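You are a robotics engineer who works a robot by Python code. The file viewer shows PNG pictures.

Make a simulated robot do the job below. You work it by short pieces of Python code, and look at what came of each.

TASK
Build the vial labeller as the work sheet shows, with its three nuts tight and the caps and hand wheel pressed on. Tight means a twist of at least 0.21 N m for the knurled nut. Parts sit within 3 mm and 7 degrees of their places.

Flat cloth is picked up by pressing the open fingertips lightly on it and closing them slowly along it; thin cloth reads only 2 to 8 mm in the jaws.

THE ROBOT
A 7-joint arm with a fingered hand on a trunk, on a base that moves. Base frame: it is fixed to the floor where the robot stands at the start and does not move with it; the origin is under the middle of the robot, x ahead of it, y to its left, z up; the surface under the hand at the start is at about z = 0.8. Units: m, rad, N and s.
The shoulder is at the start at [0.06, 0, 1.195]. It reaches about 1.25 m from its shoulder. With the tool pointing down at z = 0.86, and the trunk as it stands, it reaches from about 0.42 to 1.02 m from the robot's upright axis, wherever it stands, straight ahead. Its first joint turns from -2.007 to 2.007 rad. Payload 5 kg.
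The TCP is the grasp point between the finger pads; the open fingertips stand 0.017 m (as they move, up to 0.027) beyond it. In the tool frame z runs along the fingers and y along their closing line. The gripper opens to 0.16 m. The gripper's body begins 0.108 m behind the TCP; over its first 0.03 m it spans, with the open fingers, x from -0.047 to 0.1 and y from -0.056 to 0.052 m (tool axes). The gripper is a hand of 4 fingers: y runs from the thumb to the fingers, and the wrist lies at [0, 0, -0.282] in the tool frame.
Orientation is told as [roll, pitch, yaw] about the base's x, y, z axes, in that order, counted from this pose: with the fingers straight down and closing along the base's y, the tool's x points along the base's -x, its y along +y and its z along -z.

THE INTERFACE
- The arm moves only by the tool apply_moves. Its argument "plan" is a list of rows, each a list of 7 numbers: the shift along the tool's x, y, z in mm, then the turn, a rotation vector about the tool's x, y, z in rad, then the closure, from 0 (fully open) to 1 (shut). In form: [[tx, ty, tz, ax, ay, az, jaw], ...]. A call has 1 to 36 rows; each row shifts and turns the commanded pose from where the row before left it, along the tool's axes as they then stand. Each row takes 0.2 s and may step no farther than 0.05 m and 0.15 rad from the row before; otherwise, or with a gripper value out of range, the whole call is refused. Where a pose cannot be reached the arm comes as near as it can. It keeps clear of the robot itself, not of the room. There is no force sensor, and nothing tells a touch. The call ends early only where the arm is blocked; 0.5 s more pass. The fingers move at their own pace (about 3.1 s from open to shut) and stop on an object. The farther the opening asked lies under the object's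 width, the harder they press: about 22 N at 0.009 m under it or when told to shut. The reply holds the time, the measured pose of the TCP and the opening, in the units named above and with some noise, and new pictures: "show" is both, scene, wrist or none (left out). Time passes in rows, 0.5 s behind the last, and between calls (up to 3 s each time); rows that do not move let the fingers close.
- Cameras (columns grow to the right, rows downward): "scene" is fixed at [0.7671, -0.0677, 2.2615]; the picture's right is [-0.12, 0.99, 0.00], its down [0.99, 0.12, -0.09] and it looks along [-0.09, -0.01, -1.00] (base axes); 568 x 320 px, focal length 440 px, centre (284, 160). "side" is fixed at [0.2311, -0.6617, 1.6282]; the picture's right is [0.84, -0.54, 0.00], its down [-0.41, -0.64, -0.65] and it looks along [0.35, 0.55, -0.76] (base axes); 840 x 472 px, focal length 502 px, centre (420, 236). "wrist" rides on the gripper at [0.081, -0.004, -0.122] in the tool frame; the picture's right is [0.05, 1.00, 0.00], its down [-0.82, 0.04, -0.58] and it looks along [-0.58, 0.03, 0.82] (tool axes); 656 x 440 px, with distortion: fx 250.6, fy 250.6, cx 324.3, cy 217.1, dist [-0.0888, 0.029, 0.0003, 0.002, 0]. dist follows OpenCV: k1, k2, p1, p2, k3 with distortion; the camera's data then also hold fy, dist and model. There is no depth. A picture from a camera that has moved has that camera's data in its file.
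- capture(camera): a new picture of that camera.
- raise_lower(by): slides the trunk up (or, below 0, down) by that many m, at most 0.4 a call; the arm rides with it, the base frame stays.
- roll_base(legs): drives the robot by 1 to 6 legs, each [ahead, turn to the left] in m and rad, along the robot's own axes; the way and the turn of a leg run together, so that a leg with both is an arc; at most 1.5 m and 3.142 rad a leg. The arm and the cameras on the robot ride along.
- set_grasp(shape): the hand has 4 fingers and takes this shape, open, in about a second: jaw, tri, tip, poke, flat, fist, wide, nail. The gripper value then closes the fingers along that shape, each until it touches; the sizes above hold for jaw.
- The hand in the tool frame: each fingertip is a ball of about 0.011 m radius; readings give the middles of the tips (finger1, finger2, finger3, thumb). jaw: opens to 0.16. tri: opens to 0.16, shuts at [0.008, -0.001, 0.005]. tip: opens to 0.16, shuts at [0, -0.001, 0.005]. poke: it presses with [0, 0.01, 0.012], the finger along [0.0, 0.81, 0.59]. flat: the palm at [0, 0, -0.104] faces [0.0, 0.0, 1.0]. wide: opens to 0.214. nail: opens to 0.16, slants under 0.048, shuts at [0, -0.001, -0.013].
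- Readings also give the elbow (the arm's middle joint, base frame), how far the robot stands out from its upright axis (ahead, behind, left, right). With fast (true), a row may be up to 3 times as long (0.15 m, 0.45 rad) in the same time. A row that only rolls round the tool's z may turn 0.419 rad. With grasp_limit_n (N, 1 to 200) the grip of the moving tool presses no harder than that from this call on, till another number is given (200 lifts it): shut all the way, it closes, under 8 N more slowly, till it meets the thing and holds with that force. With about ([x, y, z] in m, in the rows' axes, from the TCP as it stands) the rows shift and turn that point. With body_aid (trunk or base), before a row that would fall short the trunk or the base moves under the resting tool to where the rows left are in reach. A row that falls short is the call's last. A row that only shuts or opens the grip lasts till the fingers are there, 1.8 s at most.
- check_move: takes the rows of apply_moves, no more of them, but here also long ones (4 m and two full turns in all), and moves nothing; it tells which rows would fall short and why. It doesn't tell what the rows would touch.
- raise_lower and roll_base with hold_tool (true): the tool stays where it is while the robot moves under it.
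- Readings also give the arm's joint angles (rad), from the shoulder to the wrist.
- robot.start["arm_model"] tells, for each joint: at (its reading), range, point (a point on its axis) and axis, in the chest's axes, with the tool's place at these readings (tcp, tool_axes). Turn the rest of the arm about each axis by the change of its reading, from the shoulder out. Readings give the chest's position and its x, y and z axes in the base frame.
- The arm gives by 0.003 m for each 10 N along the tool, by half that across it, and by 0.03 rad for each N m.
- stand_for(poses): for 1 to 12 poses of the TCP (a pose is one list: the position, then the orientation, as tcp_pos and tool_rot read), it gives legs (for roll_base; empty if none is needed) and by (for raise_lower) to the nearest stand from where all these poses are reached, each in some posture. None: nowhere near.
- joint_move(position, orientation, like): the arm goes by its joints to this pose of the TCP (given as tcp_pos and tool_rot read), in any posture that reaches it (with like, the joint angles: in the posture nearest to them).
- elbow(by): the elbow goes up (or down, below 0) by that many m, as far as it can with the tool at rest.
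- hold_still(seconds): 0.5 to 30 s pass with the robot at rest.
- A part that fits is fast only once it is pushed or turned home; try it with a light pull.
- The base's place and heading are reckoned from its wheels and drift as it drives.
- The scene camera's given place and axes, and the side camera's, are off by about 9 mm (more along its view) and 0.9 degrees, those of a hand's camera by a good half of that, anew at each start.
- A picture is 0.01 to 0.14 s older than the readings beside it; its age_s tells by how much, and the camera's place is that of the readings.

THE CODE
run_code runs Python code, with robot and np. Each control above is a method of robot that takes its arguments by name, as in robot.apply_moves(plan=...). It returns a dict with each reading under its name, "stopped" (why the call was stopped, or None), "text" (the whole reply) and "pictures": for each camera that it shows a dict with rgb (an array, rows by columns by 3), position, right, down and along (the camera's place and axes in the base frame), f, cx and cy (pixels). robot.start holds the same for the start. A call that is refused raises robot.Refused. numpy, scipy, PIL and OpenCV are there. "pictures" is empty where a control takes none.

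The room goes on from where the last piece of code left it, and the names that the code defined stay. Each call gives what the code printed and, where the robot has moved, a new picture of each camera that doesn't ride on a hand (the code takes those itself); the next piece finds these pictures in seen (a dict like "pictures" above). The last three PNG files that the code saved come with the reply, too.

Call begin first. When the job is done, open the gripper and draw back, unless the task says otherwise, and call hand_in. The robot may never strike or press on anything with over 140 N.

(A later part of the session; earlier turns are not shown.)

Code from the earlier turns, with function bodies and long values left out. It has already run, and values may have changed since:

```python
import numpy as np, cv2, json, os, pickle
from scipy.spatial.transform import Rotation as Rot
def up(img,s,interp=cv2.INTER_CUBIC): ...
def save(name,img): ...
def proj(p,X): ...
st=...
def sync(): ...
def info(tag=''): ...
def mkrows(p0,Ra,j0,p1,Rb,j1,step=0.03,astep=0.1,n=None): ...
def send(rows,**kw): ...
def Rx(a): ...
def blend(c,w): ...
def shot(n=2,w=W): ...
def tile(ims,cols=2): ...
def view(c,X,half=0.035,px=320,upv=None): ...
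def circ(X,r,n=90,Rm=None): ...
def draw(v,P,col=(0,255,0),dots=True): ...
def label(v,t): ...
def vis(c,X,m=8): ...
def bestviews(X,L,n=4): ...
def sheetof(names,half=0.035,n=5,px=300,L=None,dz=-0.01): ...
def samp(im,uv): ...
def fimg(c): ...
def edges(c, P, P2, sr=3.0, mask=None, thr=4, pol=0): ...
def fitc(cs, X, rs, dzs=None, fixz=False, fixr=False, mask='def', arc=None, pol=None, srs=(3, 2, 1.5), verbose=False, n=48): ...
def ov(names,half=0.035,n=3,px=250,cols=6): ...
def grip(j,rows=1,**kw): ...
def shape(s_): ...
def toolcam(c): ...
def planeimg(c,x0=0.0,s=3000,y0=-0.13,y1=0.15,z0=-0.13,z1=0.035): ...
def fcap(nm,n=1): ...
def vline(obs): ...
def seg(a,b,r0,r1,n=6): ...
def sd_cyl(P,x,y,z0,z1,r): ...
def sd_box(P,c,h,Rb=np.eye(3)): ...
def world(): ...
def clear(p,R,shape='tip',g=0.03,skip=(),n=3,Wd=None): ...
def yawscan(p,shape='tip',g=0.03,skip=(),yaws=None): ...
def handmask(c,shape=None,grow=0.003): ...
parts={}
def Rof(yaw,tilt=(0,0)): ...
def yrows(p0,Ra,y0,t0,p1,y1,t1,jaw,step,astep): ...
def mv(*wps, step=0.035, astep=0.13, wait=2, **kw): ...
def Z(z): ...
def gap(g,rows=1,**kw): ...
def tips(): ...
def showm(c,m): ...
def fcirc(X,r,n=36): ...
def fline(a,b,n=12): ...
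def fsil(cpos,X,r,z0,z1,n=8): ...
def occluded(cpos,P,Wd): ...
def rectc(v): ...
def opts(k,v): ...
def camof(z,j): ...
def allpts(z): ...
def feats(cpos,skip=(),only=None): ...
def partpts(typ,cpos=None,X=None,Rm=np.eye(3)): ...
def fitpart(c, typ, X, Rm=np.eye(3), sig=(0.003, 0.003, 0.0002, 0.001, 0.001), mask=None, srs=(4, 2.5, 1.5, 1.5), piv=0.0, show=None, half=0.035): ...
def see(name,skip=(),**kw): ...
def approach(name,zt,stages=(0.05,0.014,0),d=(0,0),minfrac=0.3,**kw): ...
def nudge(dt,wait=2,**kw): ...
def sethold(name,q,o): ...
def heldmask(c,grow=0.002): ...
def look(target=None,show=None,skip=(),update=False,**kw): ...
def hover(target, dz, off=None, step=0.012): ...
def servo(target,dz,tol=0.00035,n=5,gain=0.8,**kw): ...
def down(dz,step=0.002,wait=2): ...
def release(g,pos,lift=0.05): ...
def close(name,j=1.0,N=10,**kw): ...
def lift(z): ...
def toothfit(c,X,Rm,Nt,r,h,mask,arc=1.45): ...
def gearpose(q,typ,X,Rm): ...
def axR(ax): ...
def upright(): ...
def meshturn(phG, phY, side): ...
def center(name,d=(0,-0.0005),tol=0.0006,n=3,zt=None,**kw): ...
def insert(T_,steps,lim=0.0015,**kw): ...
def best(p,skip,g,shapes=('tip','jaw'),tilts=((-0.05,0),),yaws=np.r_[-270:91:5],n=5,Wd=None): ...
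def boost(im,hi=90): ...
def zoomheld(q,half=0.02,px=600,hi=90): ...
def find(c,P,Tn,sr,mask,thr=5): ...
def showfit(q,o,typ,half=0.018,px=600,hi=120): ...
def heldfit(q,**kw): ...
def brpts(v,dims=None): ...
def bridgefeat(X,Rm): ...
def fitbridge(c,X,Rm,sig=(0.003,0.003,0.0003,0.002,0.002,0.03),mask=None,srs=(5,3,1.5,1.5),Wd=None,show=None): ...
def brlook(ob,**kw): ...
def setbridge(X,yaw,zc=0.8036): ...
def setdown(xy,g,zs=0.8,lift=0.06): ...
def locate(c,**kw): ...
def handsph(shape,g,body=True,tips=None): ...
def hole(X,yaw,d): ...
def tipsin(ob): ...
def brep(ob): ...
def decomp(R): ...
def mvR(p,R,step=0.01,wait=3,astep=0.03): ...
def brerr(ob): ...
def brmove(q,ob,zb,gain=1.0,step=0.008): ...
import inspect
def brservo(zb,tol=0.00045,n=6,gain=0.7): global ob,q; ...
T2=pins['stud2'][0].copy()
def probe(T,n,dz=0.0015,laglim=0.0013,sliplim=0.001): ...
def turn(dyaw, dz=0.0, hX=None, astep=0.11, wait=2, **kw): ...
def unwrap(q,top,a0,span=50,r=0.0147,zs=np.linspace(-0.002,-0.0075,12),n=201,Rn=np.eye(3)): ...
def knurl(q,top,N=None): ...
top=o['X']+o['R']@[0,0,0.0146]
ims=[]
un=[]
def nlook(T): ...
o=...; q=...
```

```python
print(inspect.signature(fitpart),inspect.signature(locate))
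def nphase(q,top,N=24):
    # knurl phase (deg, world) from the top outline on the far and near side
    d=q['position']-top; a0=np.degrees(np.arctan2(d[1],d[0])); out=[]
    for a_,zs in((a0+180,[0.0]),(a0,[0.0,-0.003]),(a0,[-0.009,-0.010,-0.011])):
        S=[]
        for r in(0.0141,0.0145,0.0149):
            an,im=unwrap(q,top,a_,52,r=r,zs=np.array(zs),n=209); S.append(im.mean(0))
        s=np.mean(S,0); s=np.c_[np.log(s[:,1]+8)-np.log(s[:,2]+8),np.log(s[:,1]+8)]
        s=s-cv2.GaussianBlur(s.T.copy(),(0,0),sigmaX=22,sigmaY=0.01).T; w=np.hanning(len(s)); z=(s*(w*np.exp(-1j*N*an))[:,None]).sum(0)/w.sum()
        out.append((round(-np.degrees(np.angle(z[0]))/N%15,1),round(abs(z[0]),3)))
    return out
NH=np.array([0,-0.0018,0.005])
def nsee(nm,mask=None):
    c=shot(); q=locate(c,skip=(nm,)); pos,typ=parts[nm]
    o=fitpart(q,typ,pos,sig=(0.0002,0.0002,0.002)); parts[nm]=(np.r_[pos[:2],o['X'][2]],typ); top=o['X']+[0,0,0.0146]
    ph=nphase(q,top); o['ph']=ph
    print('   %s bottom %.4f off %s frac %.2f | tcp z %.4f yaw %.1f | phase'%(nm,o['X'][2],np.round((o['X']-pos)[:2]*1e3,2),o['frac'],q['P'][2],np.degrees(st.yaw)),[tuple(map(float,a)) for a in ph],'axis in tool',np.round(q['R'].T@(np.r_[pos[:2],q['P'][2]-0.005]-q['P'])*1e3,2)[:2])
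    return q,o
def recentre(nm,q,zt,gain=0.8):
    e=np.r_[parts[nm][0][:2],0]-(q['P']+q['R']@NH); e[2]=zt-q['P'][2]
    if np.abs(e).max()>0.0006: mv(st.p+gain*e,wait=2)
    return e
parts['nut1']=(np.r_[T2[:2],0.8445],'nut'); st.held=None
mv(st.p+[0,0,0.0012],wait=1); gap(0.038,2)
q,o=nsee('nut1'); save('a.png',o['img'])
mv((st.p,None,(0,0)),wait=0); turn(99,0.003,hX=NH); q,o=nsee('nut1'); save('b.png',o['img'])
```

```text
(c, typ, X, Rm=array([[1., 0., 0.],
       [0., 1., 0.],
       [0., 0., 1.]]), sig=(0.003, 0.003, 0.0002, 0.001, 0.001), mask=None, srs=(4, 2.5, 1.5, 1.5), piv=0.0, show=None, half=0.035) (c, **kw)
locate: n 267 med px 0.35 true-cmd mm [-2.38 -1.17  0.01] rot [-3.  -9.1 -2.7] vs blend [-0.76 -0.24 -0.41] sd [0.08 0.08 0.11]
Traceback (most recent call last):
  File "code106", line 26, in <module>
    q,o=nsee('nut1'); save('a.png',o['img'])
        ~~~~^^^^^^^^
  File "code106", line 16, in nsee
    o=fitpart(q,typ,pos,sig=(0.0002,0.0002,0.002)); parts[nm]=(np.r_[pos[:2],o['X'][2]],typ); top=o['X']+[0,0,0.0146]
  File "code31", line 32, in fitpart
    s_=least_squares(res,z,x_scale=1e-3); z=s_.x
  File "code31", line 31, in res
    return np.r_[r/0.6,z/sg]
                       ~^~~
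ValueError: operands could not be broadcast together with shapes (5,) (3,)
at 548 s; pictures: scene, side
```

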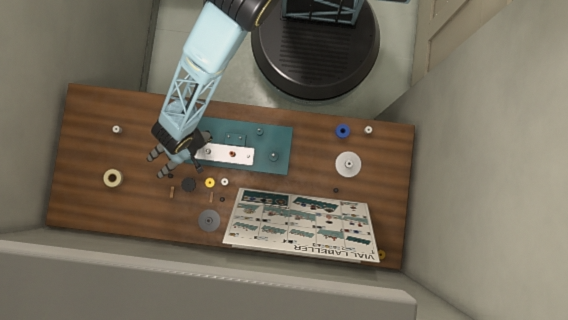

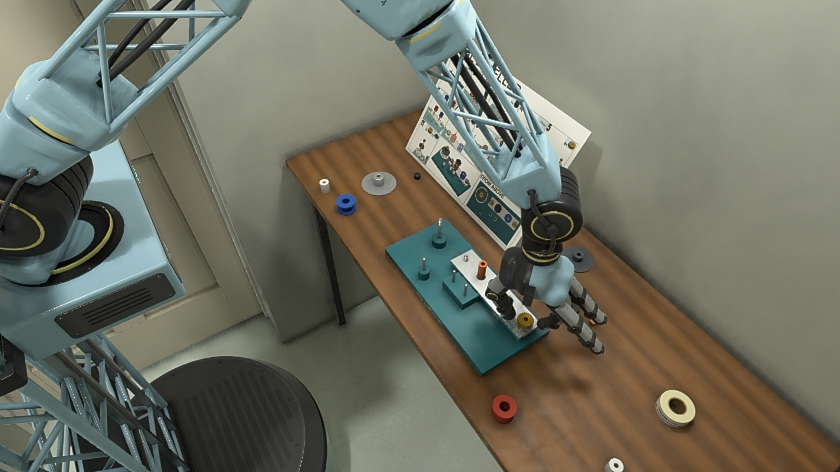

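```python
def nsee(nm,mask=None):
    c=shot(); q=locate(c,skip=(nm,)); pos,typ=parts[nm]
    o=fitpart(q,typ,pos,sig=(0.0002,0.0002,0.002,0.001,0.001)); parts[nm]=(np.r_[pos[:2],o['X'][2]],typ); top=o['X']+[0,0,0.0146]
    ph=nphase(q,top); o['ph']=ph
    print('   %s bottom %.4f off %s frac %.2f | tcp z %.4f yaw %.1f | phase'%(nm,o['X'][2],np.round((o['X']-pos)[:2]*1e3,2),o['frac'],q['P'][2],np.degrees(st.yaw)),[tuple(map(float,a)) for a in ph],'axis in tool',np.round(q['R'].T@(np.r_[pos[:2],q['P'][2]-0.005]-q['P'])*1e3,2)[:2])
    return q,o
q,o=nsee('nut1'); im0=o['img']
Wd=world(); print([(yw,clear(np.r_[T2[:2],0.860],Rof(np.radians(yw),(0,0)),'tip',0.038,('nut1','stud2','bridge','sp2'),1,Wd)[0]) for yw in range(-30,-161,-10)])
mv((st.p,None,(0,0)),wait=0); turn(99,0.003,hX=NH); q,o=nsee('nut1'); save('b.png',tile([im0,o['img']],2)); save('a.png',up(q['rgb'],2))
```

```text
locate: n 261 med px 0.33 true-cmd mm [-2.41 -1.18 -0.  ] rot [-2.7 -9.1 -2.9] vs blend [-0.79 -0.26 -0.42] sd [0.08 0.08 0.11]
   nut1 bottom 0.8442 off [-0.22  0.24] frac 0.49 | tcp z 0.8658 yaw -144.0 | phase [(2.0, 0.008), (7.2, 0.015), (0.5, 0.013)] axis in tool [-0.13  0.06]
[(-30, (5.9, 'gearW.1')), (-40, (12.6, 'gearW.1')), (-50, (17.9, 'gearW.0')), (-60, (20.6, 'gearW.0')), (-70, (22.5, 'wheel.0')), (-80, (22.5, 'wheel.0')), (-90, (23.5, 'wheel.0')), (-100, (22.5, 'wheel.0')), (-110, (22.5, 'wheel.0')), (-120, (21.4, 'gearW.0')), (-130, (17.7, 'gearW.1')), (-140, (11.6, 'gearW.1')), (-150, (5.7, 'gearW.1')), (-160, (0.3, 'gearW.1'))]
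locate: n 271 med px 0.25 true-cmd mm [-2.36 -1.63  0.19] rot [-4.3 -5.  -6.5] vs blend [-1.65 -0.19 -0.13] sd [0.07 0.07 0.08]
   nut1 bottom 0.8438 off [0.14 0.13] frac 0.54 | tcp z 0.8630 yaw -45.0 | phase [(13.8, 0.022), (2.5, 0.002), (12.7, 0.004)] axis in tool [-1.71 -1.95]
at 553 s; pictures: scene, side, b.png, a.png
```

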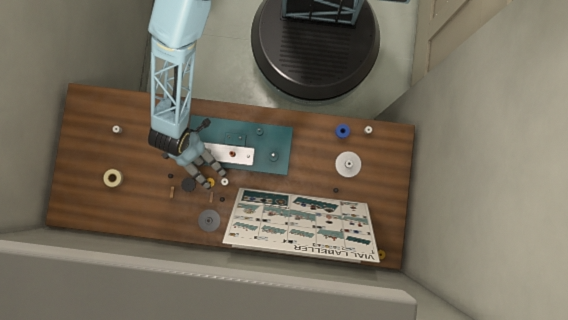

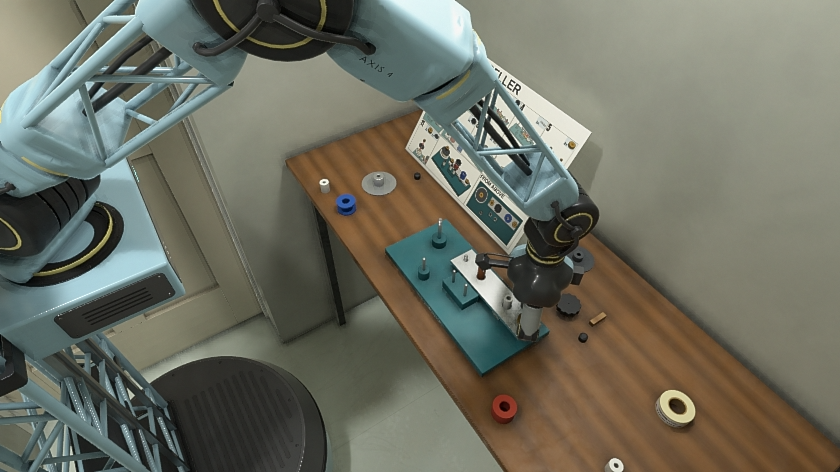

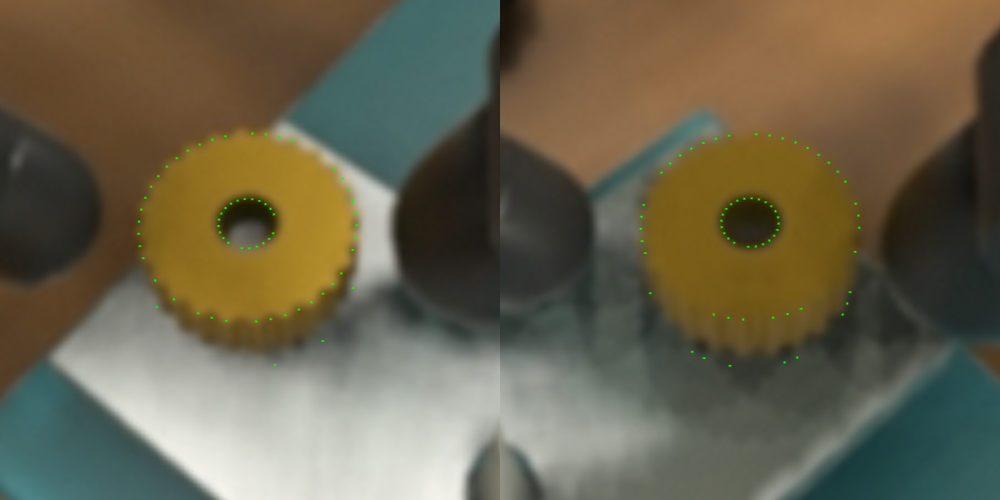

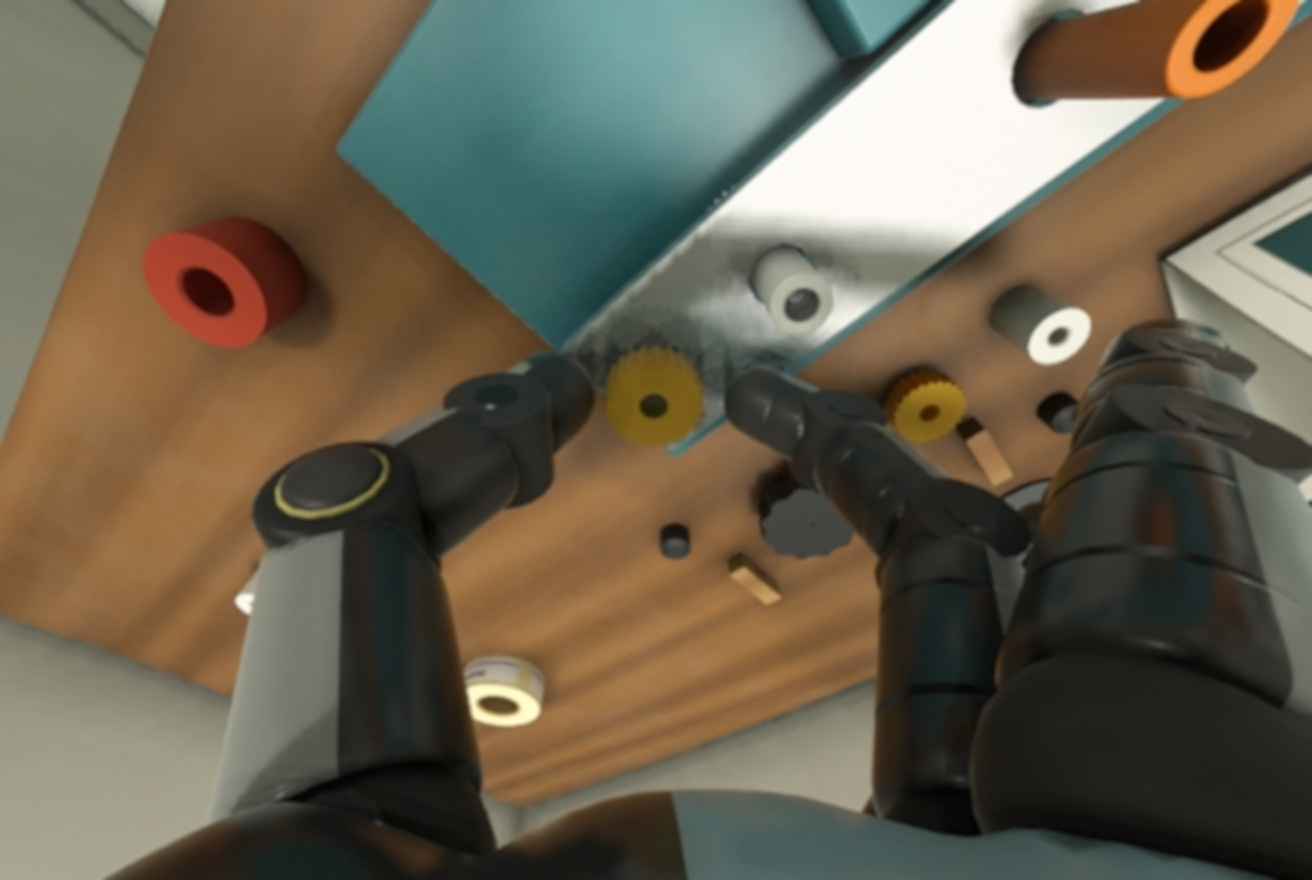

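```python
import io,contextlib
@contextlib.contextmanager
def quiet(keep=()):
    b=io.StringIO()
    try:
        with contextlib.redirect_stdout(b): yield b
    finally:
        for l in b.getvalue().splitlines():
            if keep and any(k in l for k in keep): print(l)
NH=np.array([0,-0.001,0.005])
def stroke(nm,zt,y0,y1,N=10,g=0.039,dz=None):
    with quiet(('bottom','!!')):
        if abs(np.degrees(st.yaw)-y0)>0.1: turn(y0-np.degrees(st.yaw),0,hX=NH,astep=0.14)
        q,o=nsee(nm); e=recentre(nm,q,zt); im0=o['img']
        grip(1.0,2,grasp_limit_n=N); g0=st.r['finger_gap']
        turn(y1-y0,0.00125*abs(y1-y0)/360 if dz is None else dz,hX=NH)
        q,o=nsee(nm); print('!! gap',g0,st.r['finger_gap'],'lag %.2f'%((q['P']-st.p)[2]*1e3),tips()[1],tips()[3])
        gap(g,1)
    return q,o,im0
ims=[]
for i in range(5):
    q,o,im0=stroke('nut1',0.861,-40,-140); ims+=[o['img']]
save('a.png',tile(ims,5))
```

```text
nut1 bottom 0.8435 off [0.1  0.05] frac 0.60 | tcp z 0.8627 yaw -40.0 | phase [(14.1, 0.026), (0.6, 0.004), (14.0, 0.005)] axis in tool [-1.34 -2.67]
   nut1 bottom 0.8440 off [-0.1   0.09] frac 0.34 | tcp z 0.8612 yaw -140.0 | phase [(1.5, 0.004), (0.8, 0.017), (8.6, 0.016)] axis in tool [-0.46 -0.22]
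!! gap 0.0233 0.0228 lag 0.10 [0.3, 21.7, 6.8] [0.5, -25.1, 4.1]
   nut1 bottom 0.8435 off [0.17 0.03] frac 0.54 | tcp z 0.8618 yaw -40.0 | phase [(7.0, 0.023), (10.7, 0.006), (7.4, 0.004)] axis in tool [-0.43 -0.5 ]
   nut1 bottom 0.8435 off [-0.15  0.18] frac 0.48 | tcp z 0.8600 yaw -140.0 | phase [(3.7, 0.012), (10.8, 0.018), (4.6, 0.013)] axis in tool [-0.17 -0.59]
!! gap 0.0226 0.022 lag -0.06 [1.2, 20.9, 7.6] [0.0, -25.0, 4.5]
   nut1 bottom 0.8431 off [0.15 0.02] frac 0.59 | tcp z 0.8605 yaw -40.0 | phase [(2.9, 0.032), (5.0, 0.002), (2.8, 0.005)] axis in tool [ 0.09 -1.82]
   nut1 bottom 0.8433 off [-0.14  0.16] frac 0.38 | tcp z 0.8601 yaw -140.0 | phase [(5.2, 0.009), (15.0, 0.016), (7.8, 0.015)] axis in tool [-0.14 -0.52]
!! gap 0.0251 0.0239 lag 0.38 [0.8, 21.8, 5.9] [0.2, -24.8, 3.6]
   nut1 bottom 0.8425 off [0.15 0.18] frac 0.51 | tcp z 0.8605 yaw -40.0 | phase [(5.3, 0.027), (5.7, 0.001), (6.2, 0.007)] axis in tool [-0.01 -1.35]
   nut1 bottom 0.8427 off [-0.1   0.06] frac 0.35 | tcp z 0.8603 yaw -140.0 | phase [(0.9, 0.006), (6.3, 0.015), (13.7, 0.015)] axis in tool [-0.01 -0.24]
!! gap 0.0227 0.0221 lag 0.88 [-0.1, 20.9, 6.1] [0.2, -25.2, 4.0]
   nut1 bottom 0.8422 off [0.15 0.07] frac 0.65 | tcp z 0.8602 yaw -40.0 | phase [(12.8, 0.033), (15.0, 0.002), (14.4, 0.005)] axis in tool [ 0.37 -1.  ]
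   nut1 bottom 0.8426 off [-0.13  0.11] frac 0.38 | tcp z 0.8608 yaw -140.0 | phase [(6.4, 0.013), (14.4, 0.018), (7.3, 0.015)] axis in tool [-0.12 -0.73]
!! gap 0.0235 0.0233 lag 1.18 [0.4, 21.7, 6.0] [-0.3, -24.7, 4.4]
at 604 s; pictures: scene, side
```

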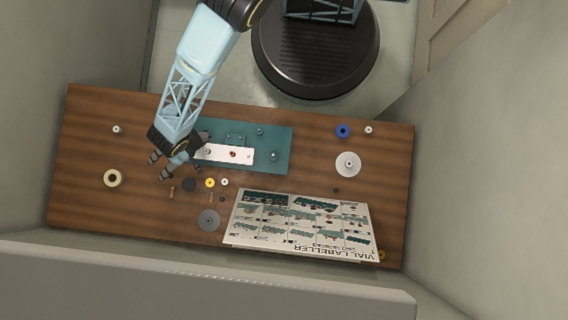

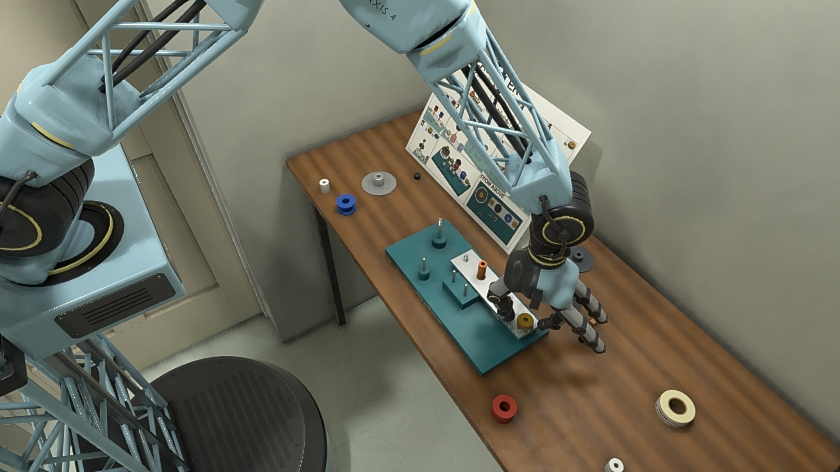

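```python
ims=[]
for i in range(7):
    q,o,im0=stroke('nut1',0.8603,-40,-140); ims+=[o['img']]
save('a.png',tile(ims,4))
```

```text
nut1 bottom 0.8418 off [0.13 0.09] frac 0.57 | tcp z 0.8619 yaw -40.0 | phase [(5.5, 0.03), (8.5, 0.002), (6.4, 0.004)] axis in tool [ 0.35 -1.53]
   nut1 bottom 0.8420 off [-0.16  0.13] frac 0.43 | tcp z 0.8594 yaw -140.0 | phase [(4.8, 0.01), (10.0, 0.017), (2.9, 0.016)] axis in tool [ 0.14 -0.08]
!! gap 0.0246 0.0248 lag 1.39 [0.0, 22.0, 6.4] [-1.0, -24.8, 4.3]
   nut1 bottom 0.8416 off [0.12 0.11] frac 0.59 | tcp z 0.8598 yaw -40.0 | phase [(1.2, 0.031), (5.1, 0.01), (3.7, 0.006)] axis in tool [ 0.61 -0.7 ]
   nut1 bottom 0.8418 off [-0.13  0.14] frac 0.37 | tcp z 0.8597 yaw -140.0 | phase [(5.9, 0.013), (13.6, 0.018), (6.8, 0.016)] axis in tool [ 0.71 -0.37]
!! gap 0.0242 0.0237 lag 1.66 [-0.2, 21.0, 6.2] [-0.2, -24.6, 3.7]
   nut1 bottom 0.8411 off [0.18 0.16] frac 0.49 | tcp z 0.8601 yaw -40.0 | phase [(4.4, 0.028), (2.4, 0.002), (4.8, 0.006)] axis in tool [-0.32 -0.73]
   nut1 bottom 0.8415 off [-0.21  0.12] frac 0.42 | tcp z 0.8599 yaw -140.0 | phase [(11.2, 0.007), (4.2, 0.02), (12.2, 0.018)] axis in tool [ 0.01 -0.7 ]
!! gap 0.0263 0.0249 lag 2.18 [0.4, 21.0, 6.3] [-0.5, -25.3, 4.6]
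   nut1 bottom 0.8409 off [0.11 0.18] frac 0.47 | tcp z 0.8604 yaw -40.0 | phase [(11.7, 0.034), (0.7, 0.006), (12.8, 0.005)] axis in tool [ 1.02 -0.94]
   nut1 bottom 0.8411 off [-0.04 -0.05] frac 0.39 | tcp z 0.8598 yaw -140.0 | phase [(5.9, 0.013), (0.2, 0.016), (8.3, 0.017)] axis in tool [-0.19 -0.38]
!! gap 0.0256 0.0251 lag 2.53 [-0.2, 21.0, 6.1] [-0.2, -24.8, 4.0]
   nut1 bottom 0.8404 off [0.05 0.12] frac 0.44 | tcp z 0.8607 yaw -40.0 | phase [(5.6, 0.03), (8.3, 0.004), (6.7, 0.008)] axis in tool [ 0.05 -0.1 ]
   nut1 bottom 0.8410 off [-0.12  0.03] frac 0.39 | tcp z 0.8605 yaw -140.0 | phase [(2.7, 0.002), (9.6, 0.016), (2.2, 0.02)] axis in tool [-0.05 -0.44]
!! gap 0.0236 0.0225 lag 3.85 [-0.7, 21.9, 6.0] [-0.7, -25.4, 4.9]
   nut1 bottom 0.8403 off [0.12 0.1 ] frac 0.43 | tcp z 0.8606 yaw -40.0 | phase [(0.1, 0.03), (3.3, 0.004), (2.4, 0.006)] axis in tool [ 0.49 -0.91]
   nut1 bottom 0.8404 off [-0.07  0.02] frac 0.37 | tcp z 0.8603 yaw -140.0 | phase [(5.6, 0.007), (12.5, 0.019), (5.7, 0.018)] axis in tool [ 0.2 -0.4]
!! gap 0.0248 0.0249 lag 4.03 [0.0, 21.1, 6.2] [-0.1, -25.0, 4.5]
   nut1 bottom 0.8399 off [0.14 0.02] frac 0.41 | tcp z 0.8609 yaw -40.0 | phase [(3.9, 0.027), (4.0, 0.002), (3.9, 0.006)] axis in tool [ 0.38 -0.9 ]
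   nut1 bottom 0.8399 off [ 0.03 -0.15] frac 0.27 | tcp z 0.8602 yaw -140.0 | phase [(9.8, 0.014), (5.9, 0.019), (13.3, 0.019)] axis in tool [ 0.28 -0.52]
!! gap 0.0247 0.0248 lag 4.73 [-0.1, 20.6, 6.4] [-0.4, -25.5, 3.4]
at 680 s; pictures: scene, side, a.png
```

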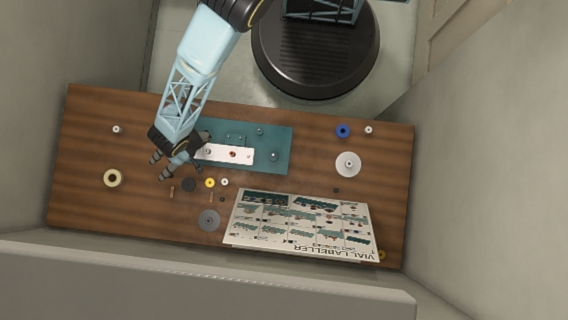

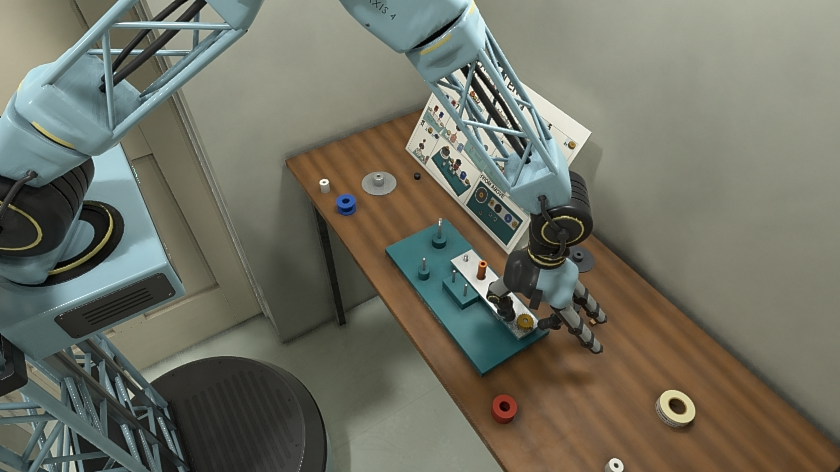

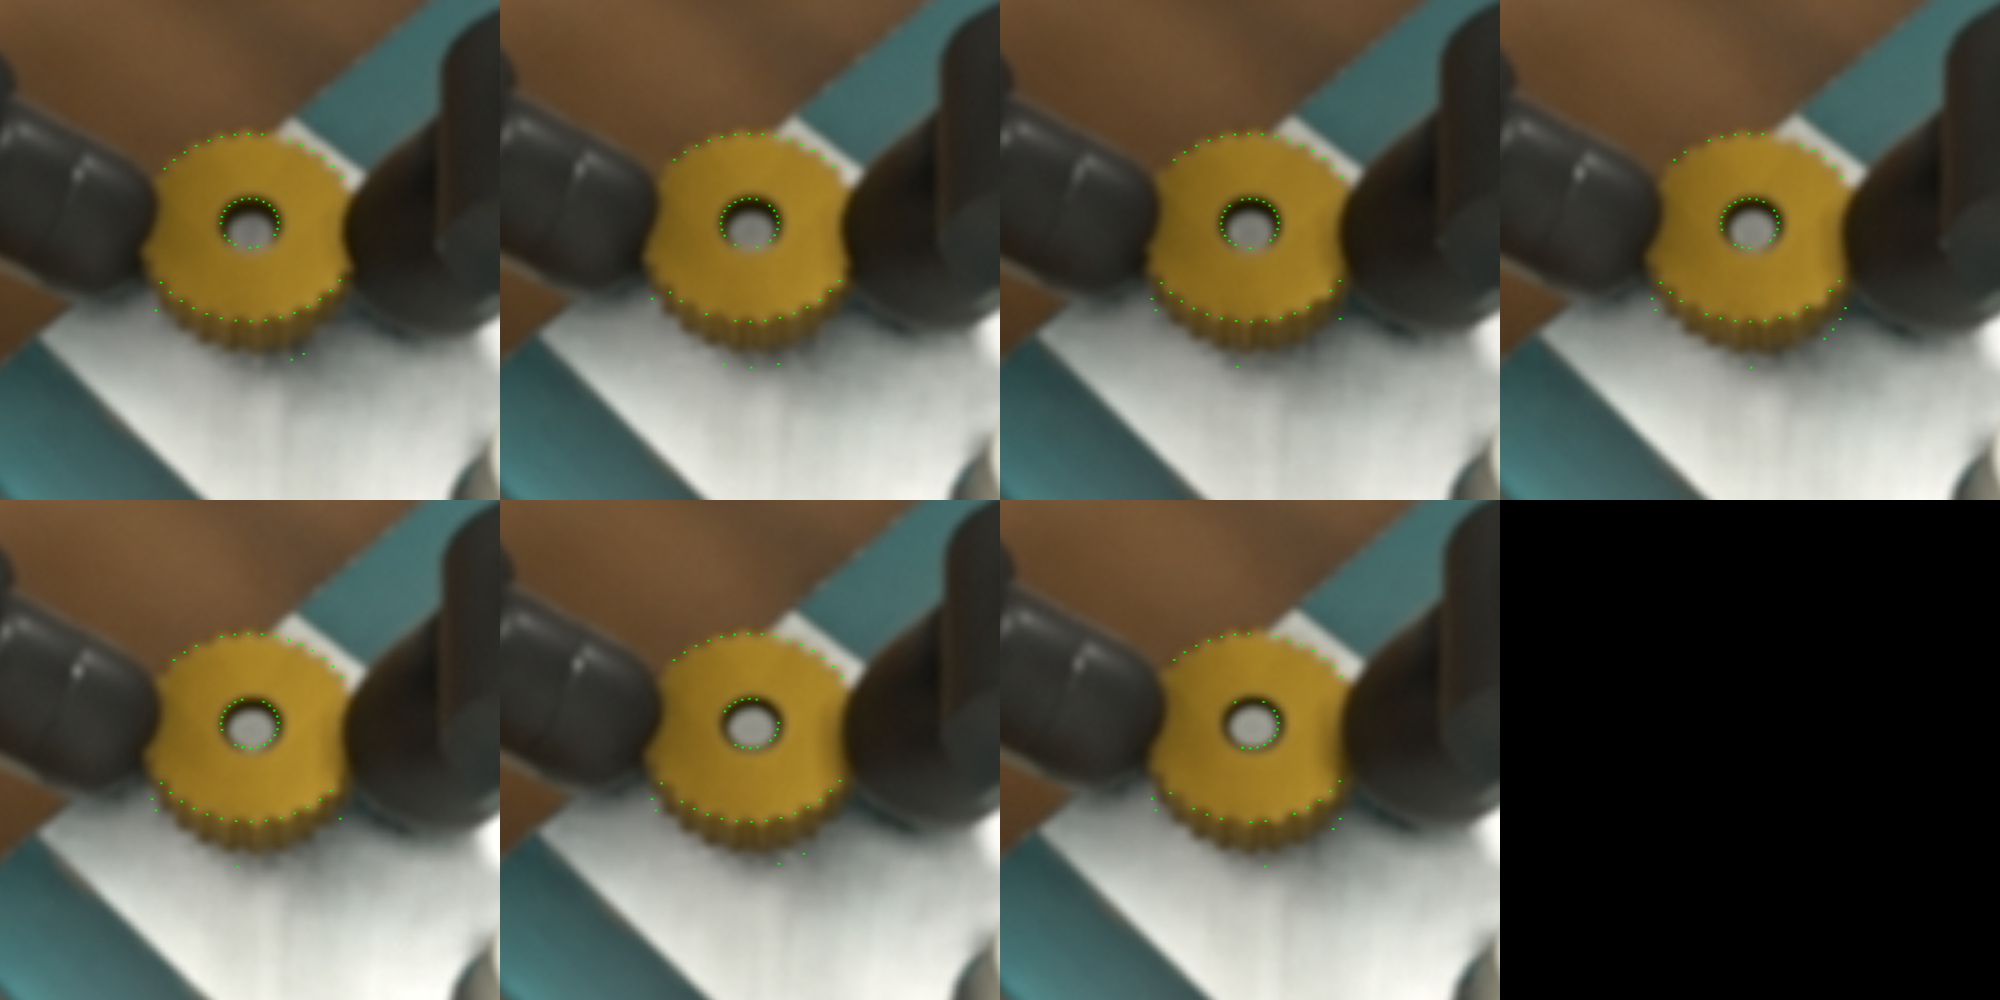

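```python
info(); print(st.p)
for i in range(5):
    with quiet():
        mv(st.p+[0,0,0.0015],wait=2); q,o=nsee('nut1')
    print('cmd %.4f true %.4f meas %.4f'%(st.p[2],q['P'][2],st.r['tcp_pos'][2]),tips(),st.r['trunk travel left (down, up)'])
```

```text
t=680.3 pos [ 0.6567 -0.3703  0.8624] rpy [ 0.009  0.002 -2.452] err mm [-0.6 -4.   6.9] rot err [-0.006 -0.007 -0.009] gap 0.0405
[ 0.6573 -0.3663  0.8555]
cmd 0.8570 true 0.8617 meas 0.8615 [[30.2, 122.9, -13.1], [0.0, 30.2, 6.6], [-30.0, 124.5, -15.1], [0.6, -33.2, 4.0]] [-0.55, 0.44]
cmd 0.8585 true 0.8631 meas 0.8637 [[30.2, 122.9, -13.1], [0.0, 30.2, 6.6], [-30.0, 124.5, -15.1], [0.6, -33.2, 4.0]] [-0.55, 0.44]
cmd 0.8600 true 0.8642 meas 0.8645 [[30.2, 122.9, -13.1], [0.0, 30.2, 6.6], [-30.0, 124.5, -15.1], [0.6, -33.2, 4.0]] [-0.55, 0.44]
cmd 0.8615 true 0.8664 meas 0.8672 [[30.2, 122.9, -13.1], [0.0, 30.2, 6.6], [-30.0, 124.5, -15.1], [0.6, -33.2, 4.0]] [-0.55, 0.44]
cmd 0.8630 true 0.8676 meas 0.8684 [[30.2, 122.9, -13.1], [0.0, 30.2, 6.6], [-30.0, 124.5, -15.1], [0.6, -33.2, 4.0]] [-0.55, 0.44]
at 684 s; pictures: scene, side
```

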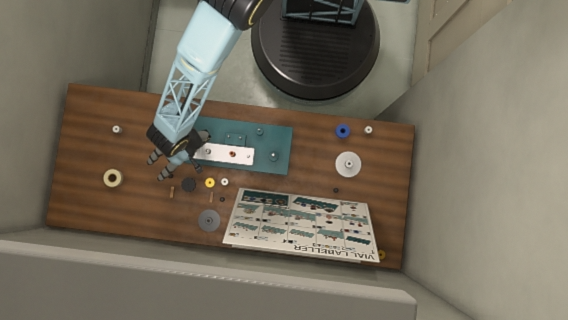

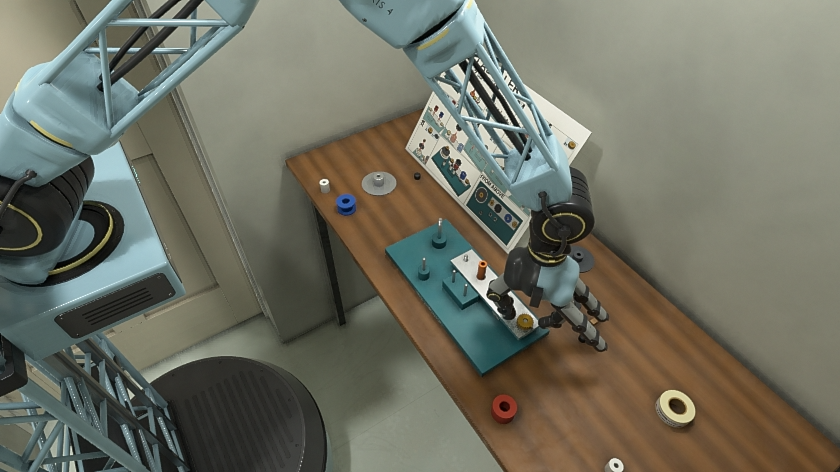

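```python
c=shot(); q=locate(c,skip=('nut1',)); off=q['P']-st.p; print(off)
st.p=st.p+off-np.array([-0.0022,-0.0012,-0.0002])
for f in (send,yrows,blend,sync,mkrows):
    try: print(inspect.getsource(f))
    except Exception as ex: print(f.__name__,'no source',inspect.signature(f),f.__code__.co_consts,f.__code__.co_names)
c=shot(); q=locate(c,skip=('nut1',))
```

```text
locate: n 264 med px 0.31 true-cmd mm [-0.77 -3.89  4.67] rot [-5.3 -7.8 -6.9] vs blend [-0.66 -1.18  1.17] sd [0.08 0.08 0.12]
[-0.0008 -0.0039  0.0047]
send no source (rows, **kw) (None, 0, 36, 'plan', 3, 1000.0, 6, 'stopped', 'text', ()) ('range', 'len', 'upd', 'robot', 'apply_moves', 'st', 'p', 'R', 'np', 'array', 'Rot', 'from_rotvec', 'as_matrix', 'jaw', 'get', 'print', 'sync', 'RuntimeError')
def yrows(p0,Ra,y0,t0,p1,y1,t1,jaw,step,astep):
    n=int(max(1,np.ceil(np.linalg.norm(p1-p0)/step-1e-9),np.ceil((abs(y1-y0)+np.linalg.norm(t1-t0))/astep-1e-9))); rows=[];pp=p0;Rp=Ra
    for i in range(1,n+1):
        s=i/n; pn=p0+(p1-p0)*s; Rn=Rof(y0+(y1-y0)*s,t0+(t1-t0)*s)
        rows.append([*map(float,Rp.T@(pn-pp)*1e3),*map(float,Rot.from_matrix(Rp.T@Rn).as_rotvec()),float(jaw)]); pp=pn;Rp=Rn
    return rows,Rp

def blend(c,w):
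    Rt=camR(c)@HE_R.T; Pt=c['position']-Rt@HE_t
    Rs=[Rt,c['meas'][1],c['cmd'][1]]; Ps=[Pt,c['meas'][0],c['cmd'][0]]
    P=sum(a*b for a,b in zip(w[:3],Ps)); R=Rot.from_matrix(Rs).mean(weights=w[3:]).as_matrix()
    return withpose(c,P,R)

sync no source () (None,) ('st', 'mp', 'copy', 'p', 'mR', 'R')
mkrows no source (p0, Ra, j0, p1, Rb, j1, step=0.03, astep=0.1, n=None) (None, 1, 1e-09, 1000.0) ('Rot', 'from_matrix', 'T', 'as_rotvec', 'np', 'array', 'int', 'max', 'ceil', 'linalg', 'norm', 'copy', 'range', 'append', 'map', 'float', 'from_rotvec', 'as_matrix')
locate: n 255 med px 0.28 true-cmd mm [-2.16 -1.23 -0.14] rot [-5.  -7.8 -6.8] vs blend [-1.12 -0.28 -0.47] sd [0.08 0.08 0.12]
at 684 s; pictures: none, as the robot has not moved
```

```python
def roll(dyaw,astep=0.12,wait=2,**kw): return mv((st.p,np.degrees(st.yaw)+dyaw),astep=astep,wait=wait,**kw)
def stroke(nm,zt,y0,y1,N=10,g=0.039,astep=0.12,rows=2,mid=True):
    with quiet(('bottom','!!')):
        if abs(np.degrees(st.yaw)-y0)>0.1: roll(y0-np.degrees(st.yaw),0.14)
        q,o=nsee(nm); e=recentre(nm,q,zt); im0=o['img']
        if np.abs(e).max()>0.002: q,o=nsee(nm); e=recentre(nm,q,zt)
        grip(1.0,rows,grasp_limit_n=N); g0=st.r['finger_gap']; t0=tips()
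        roll(y1-y0,astep)
        if mid:
            q,o=nsee(nm); print('!! gap',g0,st.r['finger_gap'],'true-cmd',np.round((q['P']-st.p)*1e3,1),'rot',np.round(Rot.from_matrix(q['R']@st.R.T).as_rotvec()*1e3,1),t0[1],t0[3],tips()[1],tips()[3])
        gap(g,1)
    return q,o,im0
ims=[]
for i in range(3):
    q,o,im0=stroke('nut1',0.8592,-40,-137); ims+=[o['img']]
roll(97); q,o=nsee('nut1')
save('a.png',tile(ims+[o['img']],4))
```

```text
nut1 bottom 0.8394 off [0.05 0.02] frac 0.35 | tcp z 0.8670 yaw -40.0 | phase [(11.2, 0.026), (1.9, 0.002), (10.2, 0.005)] axis in tool [ 1.37 -0.01]
   nut1 bottom 0.8394 off [0.17 0.05] frac 0.35 | tcp z 0.8610 yaw -40.0 | phase [(10.6, 0.03), (1.1, 0.004), (10.8, 0.009)] axis in tool [ 0.27 -1.07]
   nut1 bottom 0.8401 off [-0.   -0.08] frac 0.29 | tcp z 0.8597 yaw -137.0 | phase [(8.3, 0.01), (4.3, 0.018), (12.4, 0.017)] axis in tool [-0.66 -0.18]
!! gap 0.0259 0.0258 true-cmd [-2.  -1.5 -0.4] rot [ -5.2 -10.4 -12. ] [0.3, 20.9, 5.5] [0.1, -25.7, 4.3] [0.3, 20.9, 5.5] [-0.8, -25.2, 2.9]
   nut1 bottom 0.8390 off [0.16 0.09] frac 0.39 | tcp z 0.8593 yaw -40.0 | phase [(9.7, 0.034), (14.2, 0.012), (10.7, 0.01)] axis in tool [ 0.33 -1.2 ]
   nut1 bottom 0.8399 off [-0.04 -0.06] frac 0.32 | tcp z 0.8601 yaw -137.0 | phase [(9.3, 0.01), (5.4, 0.018), (13.7, 0.014)] axis in tool [-1.31  0.42]
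!! gap 0.0255 0.0251 true-cmd [-2.  -0.6  0. ] rot [ 2.6 -8.4 -1.4] [-0.1, 22.3, 5.8] [0.2, -25.0, 4.4] [-0.1, 22.3, 5.8] [0.2, -25.0, 4.4]
   nut1 bottom 0.8388 off [0.09 0.04] frac 0.41 | tcp z 0.8591 yaw -40.0 | phase [(12.2, 0.034), (1.5, 0.003), (12.8, 0.007)] axis in tool [ 0.11 -0.56]
   nut1 bottom 0.8398 off [-0.13  0.02] frac 0.30 | tcp z 0.8597 yaw -137.0 | phase [(6.4, 0.011), (11.7, 0.016), (4.1, 0.015)] axis in tool [-0.9   0.52]
!! gap 0.0227 0.0211 true-cmd [-2.3 -0.8 -0.4] rot [  1.3 -11.3  -8.3] [0.2, 22.3, 6.0] [0.0, -23.7, 4.1] [0.2, 22.3, 6.0] [0.0, -23.7, 4.1]
locate: n 248 med px 0.23 true-cmd mm [-2.57 -0.47 -0.8 ] rot [ -4.2  -4.7 -10.4] vs blend [-1.11 -0.5  -0.15] sd [0.07 0.07 0.09]
   nut1 bottom 0.8387 off [0.19 0.02] frac 0.35 | tcp z 0.8593 yaw -40.0 | phase [(3.8, 0.027), (14.3, 0.004), (3.6, 0.006)] axis in tool [-0.83 -1.03]
at 720 s; pictures: scene, side, a.png
```

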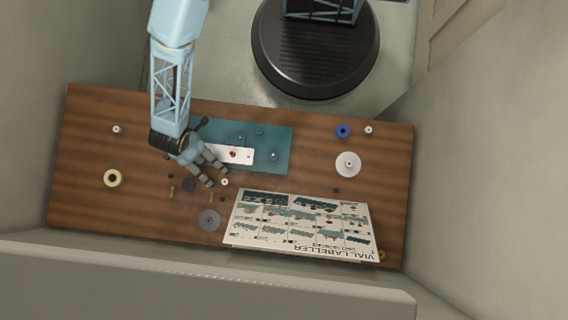

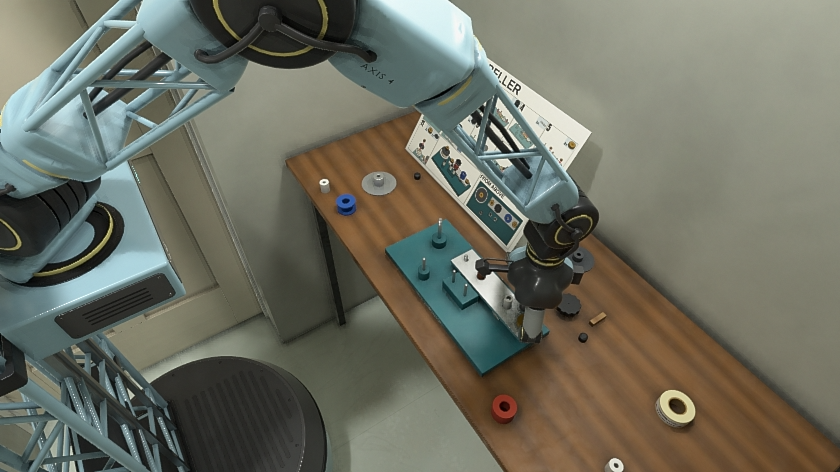

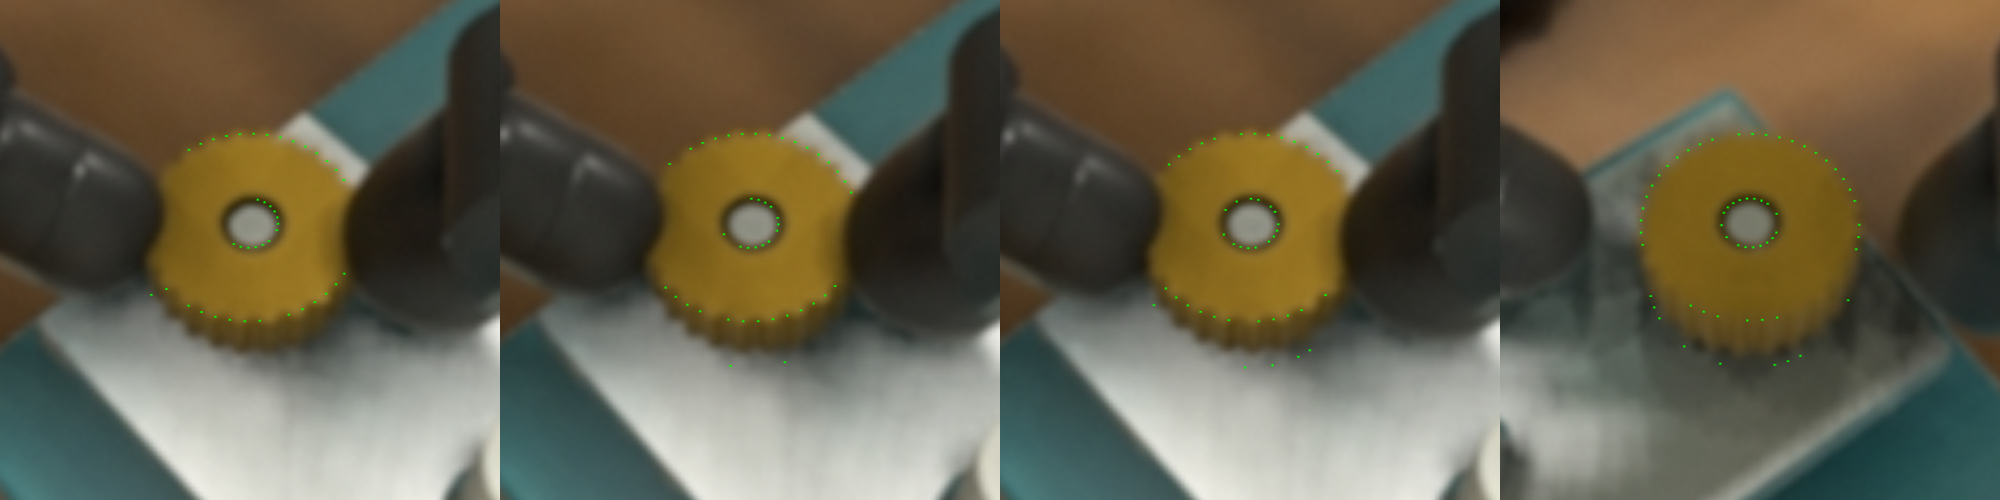

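```python
def track(nm,n,da=-4,N=10,zt=None,g=0.039,opn=True):
    with quiet(('!!',)):
        q,o=nsee(nm); ph0=o['ph']; print('!! before',[tuple(map(float,a)) for a in ph0],'tcp z %.4f'%q['P'][2])
        if zt: recentre(nm,q,zt)
        grip(1.0,3,grasp_limit_n=N)
        for i in range(n+1):
            if i: roll(da,wait=2)
            q,o=nsee(nm); print('!! yaw %.1f'%np.degrees(st.yaw),[tuple(map(float,a)) for a in o['ph']],'gap',st.r['finger_gap'],'t-c',np.round((q['P']-st.p)*1e3,1),'rz %.1f'%(Rot.from_matrix(q['R']@st.R.T).as_rotvec()[2]*1e3),tips()[1],tips()[3])
        if opn:
            gap(g,1); q,o=nsee(nm); print('!! after',[tuple(map(float,a)) for a in o['ph']])
    return q,o
q,o=track('nut1',8,zt=0.8592)
```

```text
!! before [(3.9, 0.026), (14.9, 0.004), (2.4, 0.006)] tcp z 0.8593
!! yaw -40.0 [(3.7, 0.027), (13.1, 0.005), (3.3, 0.007)] gap 0.0235 t-c [-1.9 -1.  -1.1] rz -14.5 [0.1, 21.1, 6.1] [-0.3, -25.1, 3.9]
!! yaw -44.0 [(3.5, 0.026), (14.1, 0.002), (2.1, 0.008)] gap 0.0234 t-c [-1.9 -1.1 -0.8] rz -7.0 [0.1, 21.1, 6.1] [-0.3, -25.1, 3.9]
!! yaw -48.0 [(2.5, 0.024), (6.7, 0.012), (3.5, 0.006)] gap 0.0234 t-c [-2.1 -1.1 -0.7] rz -3.4 [0.1, 21.1, 6.1] [-0.3, -25.1, 3.9]
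!! yaw -52.0 [(2.6, 0.023), (1.0, 0.004), (4.1, 0.008)] gap 0.0234 t-c [-2.2 -1.  -0.9] rz -3.6 [0.1, 21.1, 6.1] [-0.3, -25.1, 3.9]
!! yaw -56.0 [(1.5, 0.017), (3.4, 0.005), (4.5, 0.003)] gap 0.0234 t-c [-1.7 -1.9 -0.8] rz -6.2 [0.3, 20.5, 6.7] [-0.3, -25.1, 3.9]
!! yaw -60.0 [(1.8, 0.003), (3.5, 0.005), (2.6, 0.006)] gap 0.0234 t-c [-1.7 -2.3 -0.8] rz -5.6 [0.3, 20.5, 6.7] [-0.3, -25.1, 3.9]
!! yaw -64.0 [(13.8, 0.001), (6.1, 0.007), (2.9, 0.007)] gap 0.0234 t-c [-2.3 -1.7 -0.9] rz -9.0 [0.3, 20.5, 6.7] [-0.3, -25.1, 3.9]
!! yaw -68.0 [(14.9, 0.006), (9.0, 0.002), (5.8, 0.004)] gap 0.0238 t-c [-2.6 -0.5 -0.7] rz -14.1 [-0.2, 20.5, 6.7] [-0.3, -25.1, 3.9]
!! yaw -72.0 [(0.4, 0.007), (13.0, 0.002), (3.7, 0.008)] gap 0.0235 t-c [-2.7 -0.6 -0.7] rz -16.4 [-0.2, 20.5, 6.7] [-0.3, -25.1, 3.9]
!! after [(2.4, 0.005), (6.6, 0.002), (4.2, 0.009)]
at 730 s; pictures: scene, side
```

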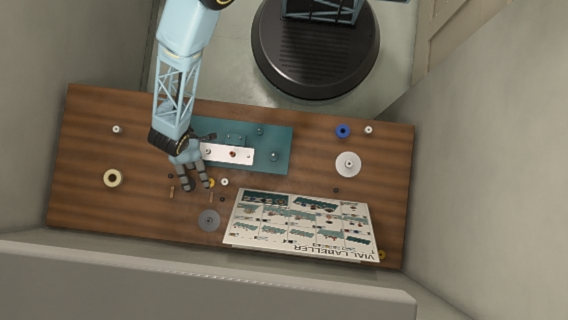

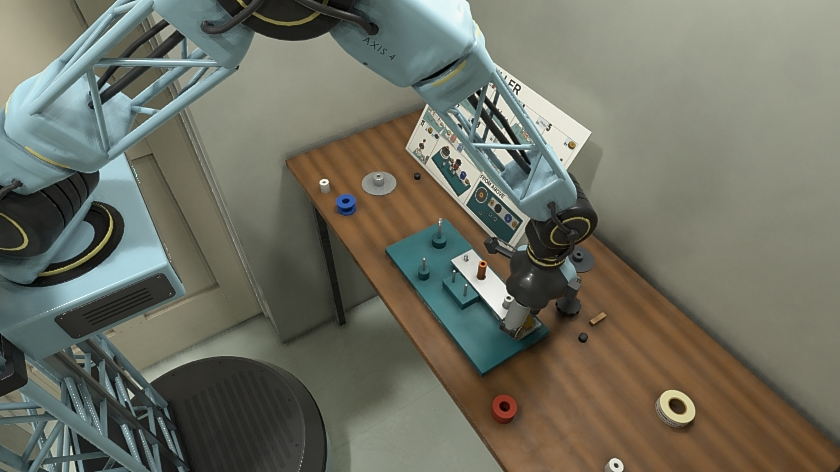

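```python
roll(-36-np.degrees(st.yaw),0.14)
q,o=track('nut1',6,N=200,zt=0.8590); save('a.png',up(q['rgb'],2))
```

```text
!! before [(3.0, 0.037), (14.3, 0.005), (3.8, 0.004)] tcp z 0.8587
!! yaw -36.0 [(4.3, 0.036), (7.0, 0.002), (3.4, 0.006)] gap 0.0248 t-c [-2.  -1.3 -2.1] rz -16.4 [-0.5, 21.5, 6.4] [0.2, -24.7, 4.2]
!! yaw -40.0 [(3.7, 0.03), (14.8, 0.006), (3.6, 0.006)] gap 0.0248 t-c [-2.  -1.4 -1.9] rz -9.5 [-0.5, 21.5, 6.4] [0.2, -24.3, 3.1]
!! yaw -44.0 [(2.6, 0.035), (6.4, 0.006), (3.0, 0.006)] gap 0.0247 t-c [-2.  -1.3 -0.9] rz -11.2 [-0.5, 21.5, 6.4] [0.2, -24.3, 3.1]
!! yaw -48.0 [(3.2, 0.03), (5.5, 0.003), (2.5, 0.008)] gap 0.0247 t-c [-2.2 -1.  -0.6] rz -7.3 [-0.5, 21.5, 6.4] [0.2, -24.3, 3.1]
!! yaw -52.0 [(0.5, 0.025), (3.4, 0.006), (2.3, 0.006)] gap 0.0248 t-c [-2.5 -1.   0. ] rz -3.9 [-0.5, 21.5, 6.4] [0.2, -24.3, 3.1]
!! yaw -56.0 [(11.3, 0.013), (0.2, 0.006), (14.2, 0.006)] gap 0.0248 t-c [-2.5 -1.2 -0.1] rz -3.1 [-0.5, 21.5, 6.4] [0.2, -24.3, 3.1]
!! yaw -60.0 [(8.4, 0.016), (9.8, 0.002), (10.3, 0.004)] gap 0.0248 t-c [-2.5 -1.3 -0. ] rz -3.1 [-0.5, 21.5, 6.4] [0.2, -24.3, 3.1]
!! after [(8.3, 0.01), (10.6, 0.001), (11.5, 0.005)]
at 740 s; pictures: scene, side, a.png
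```

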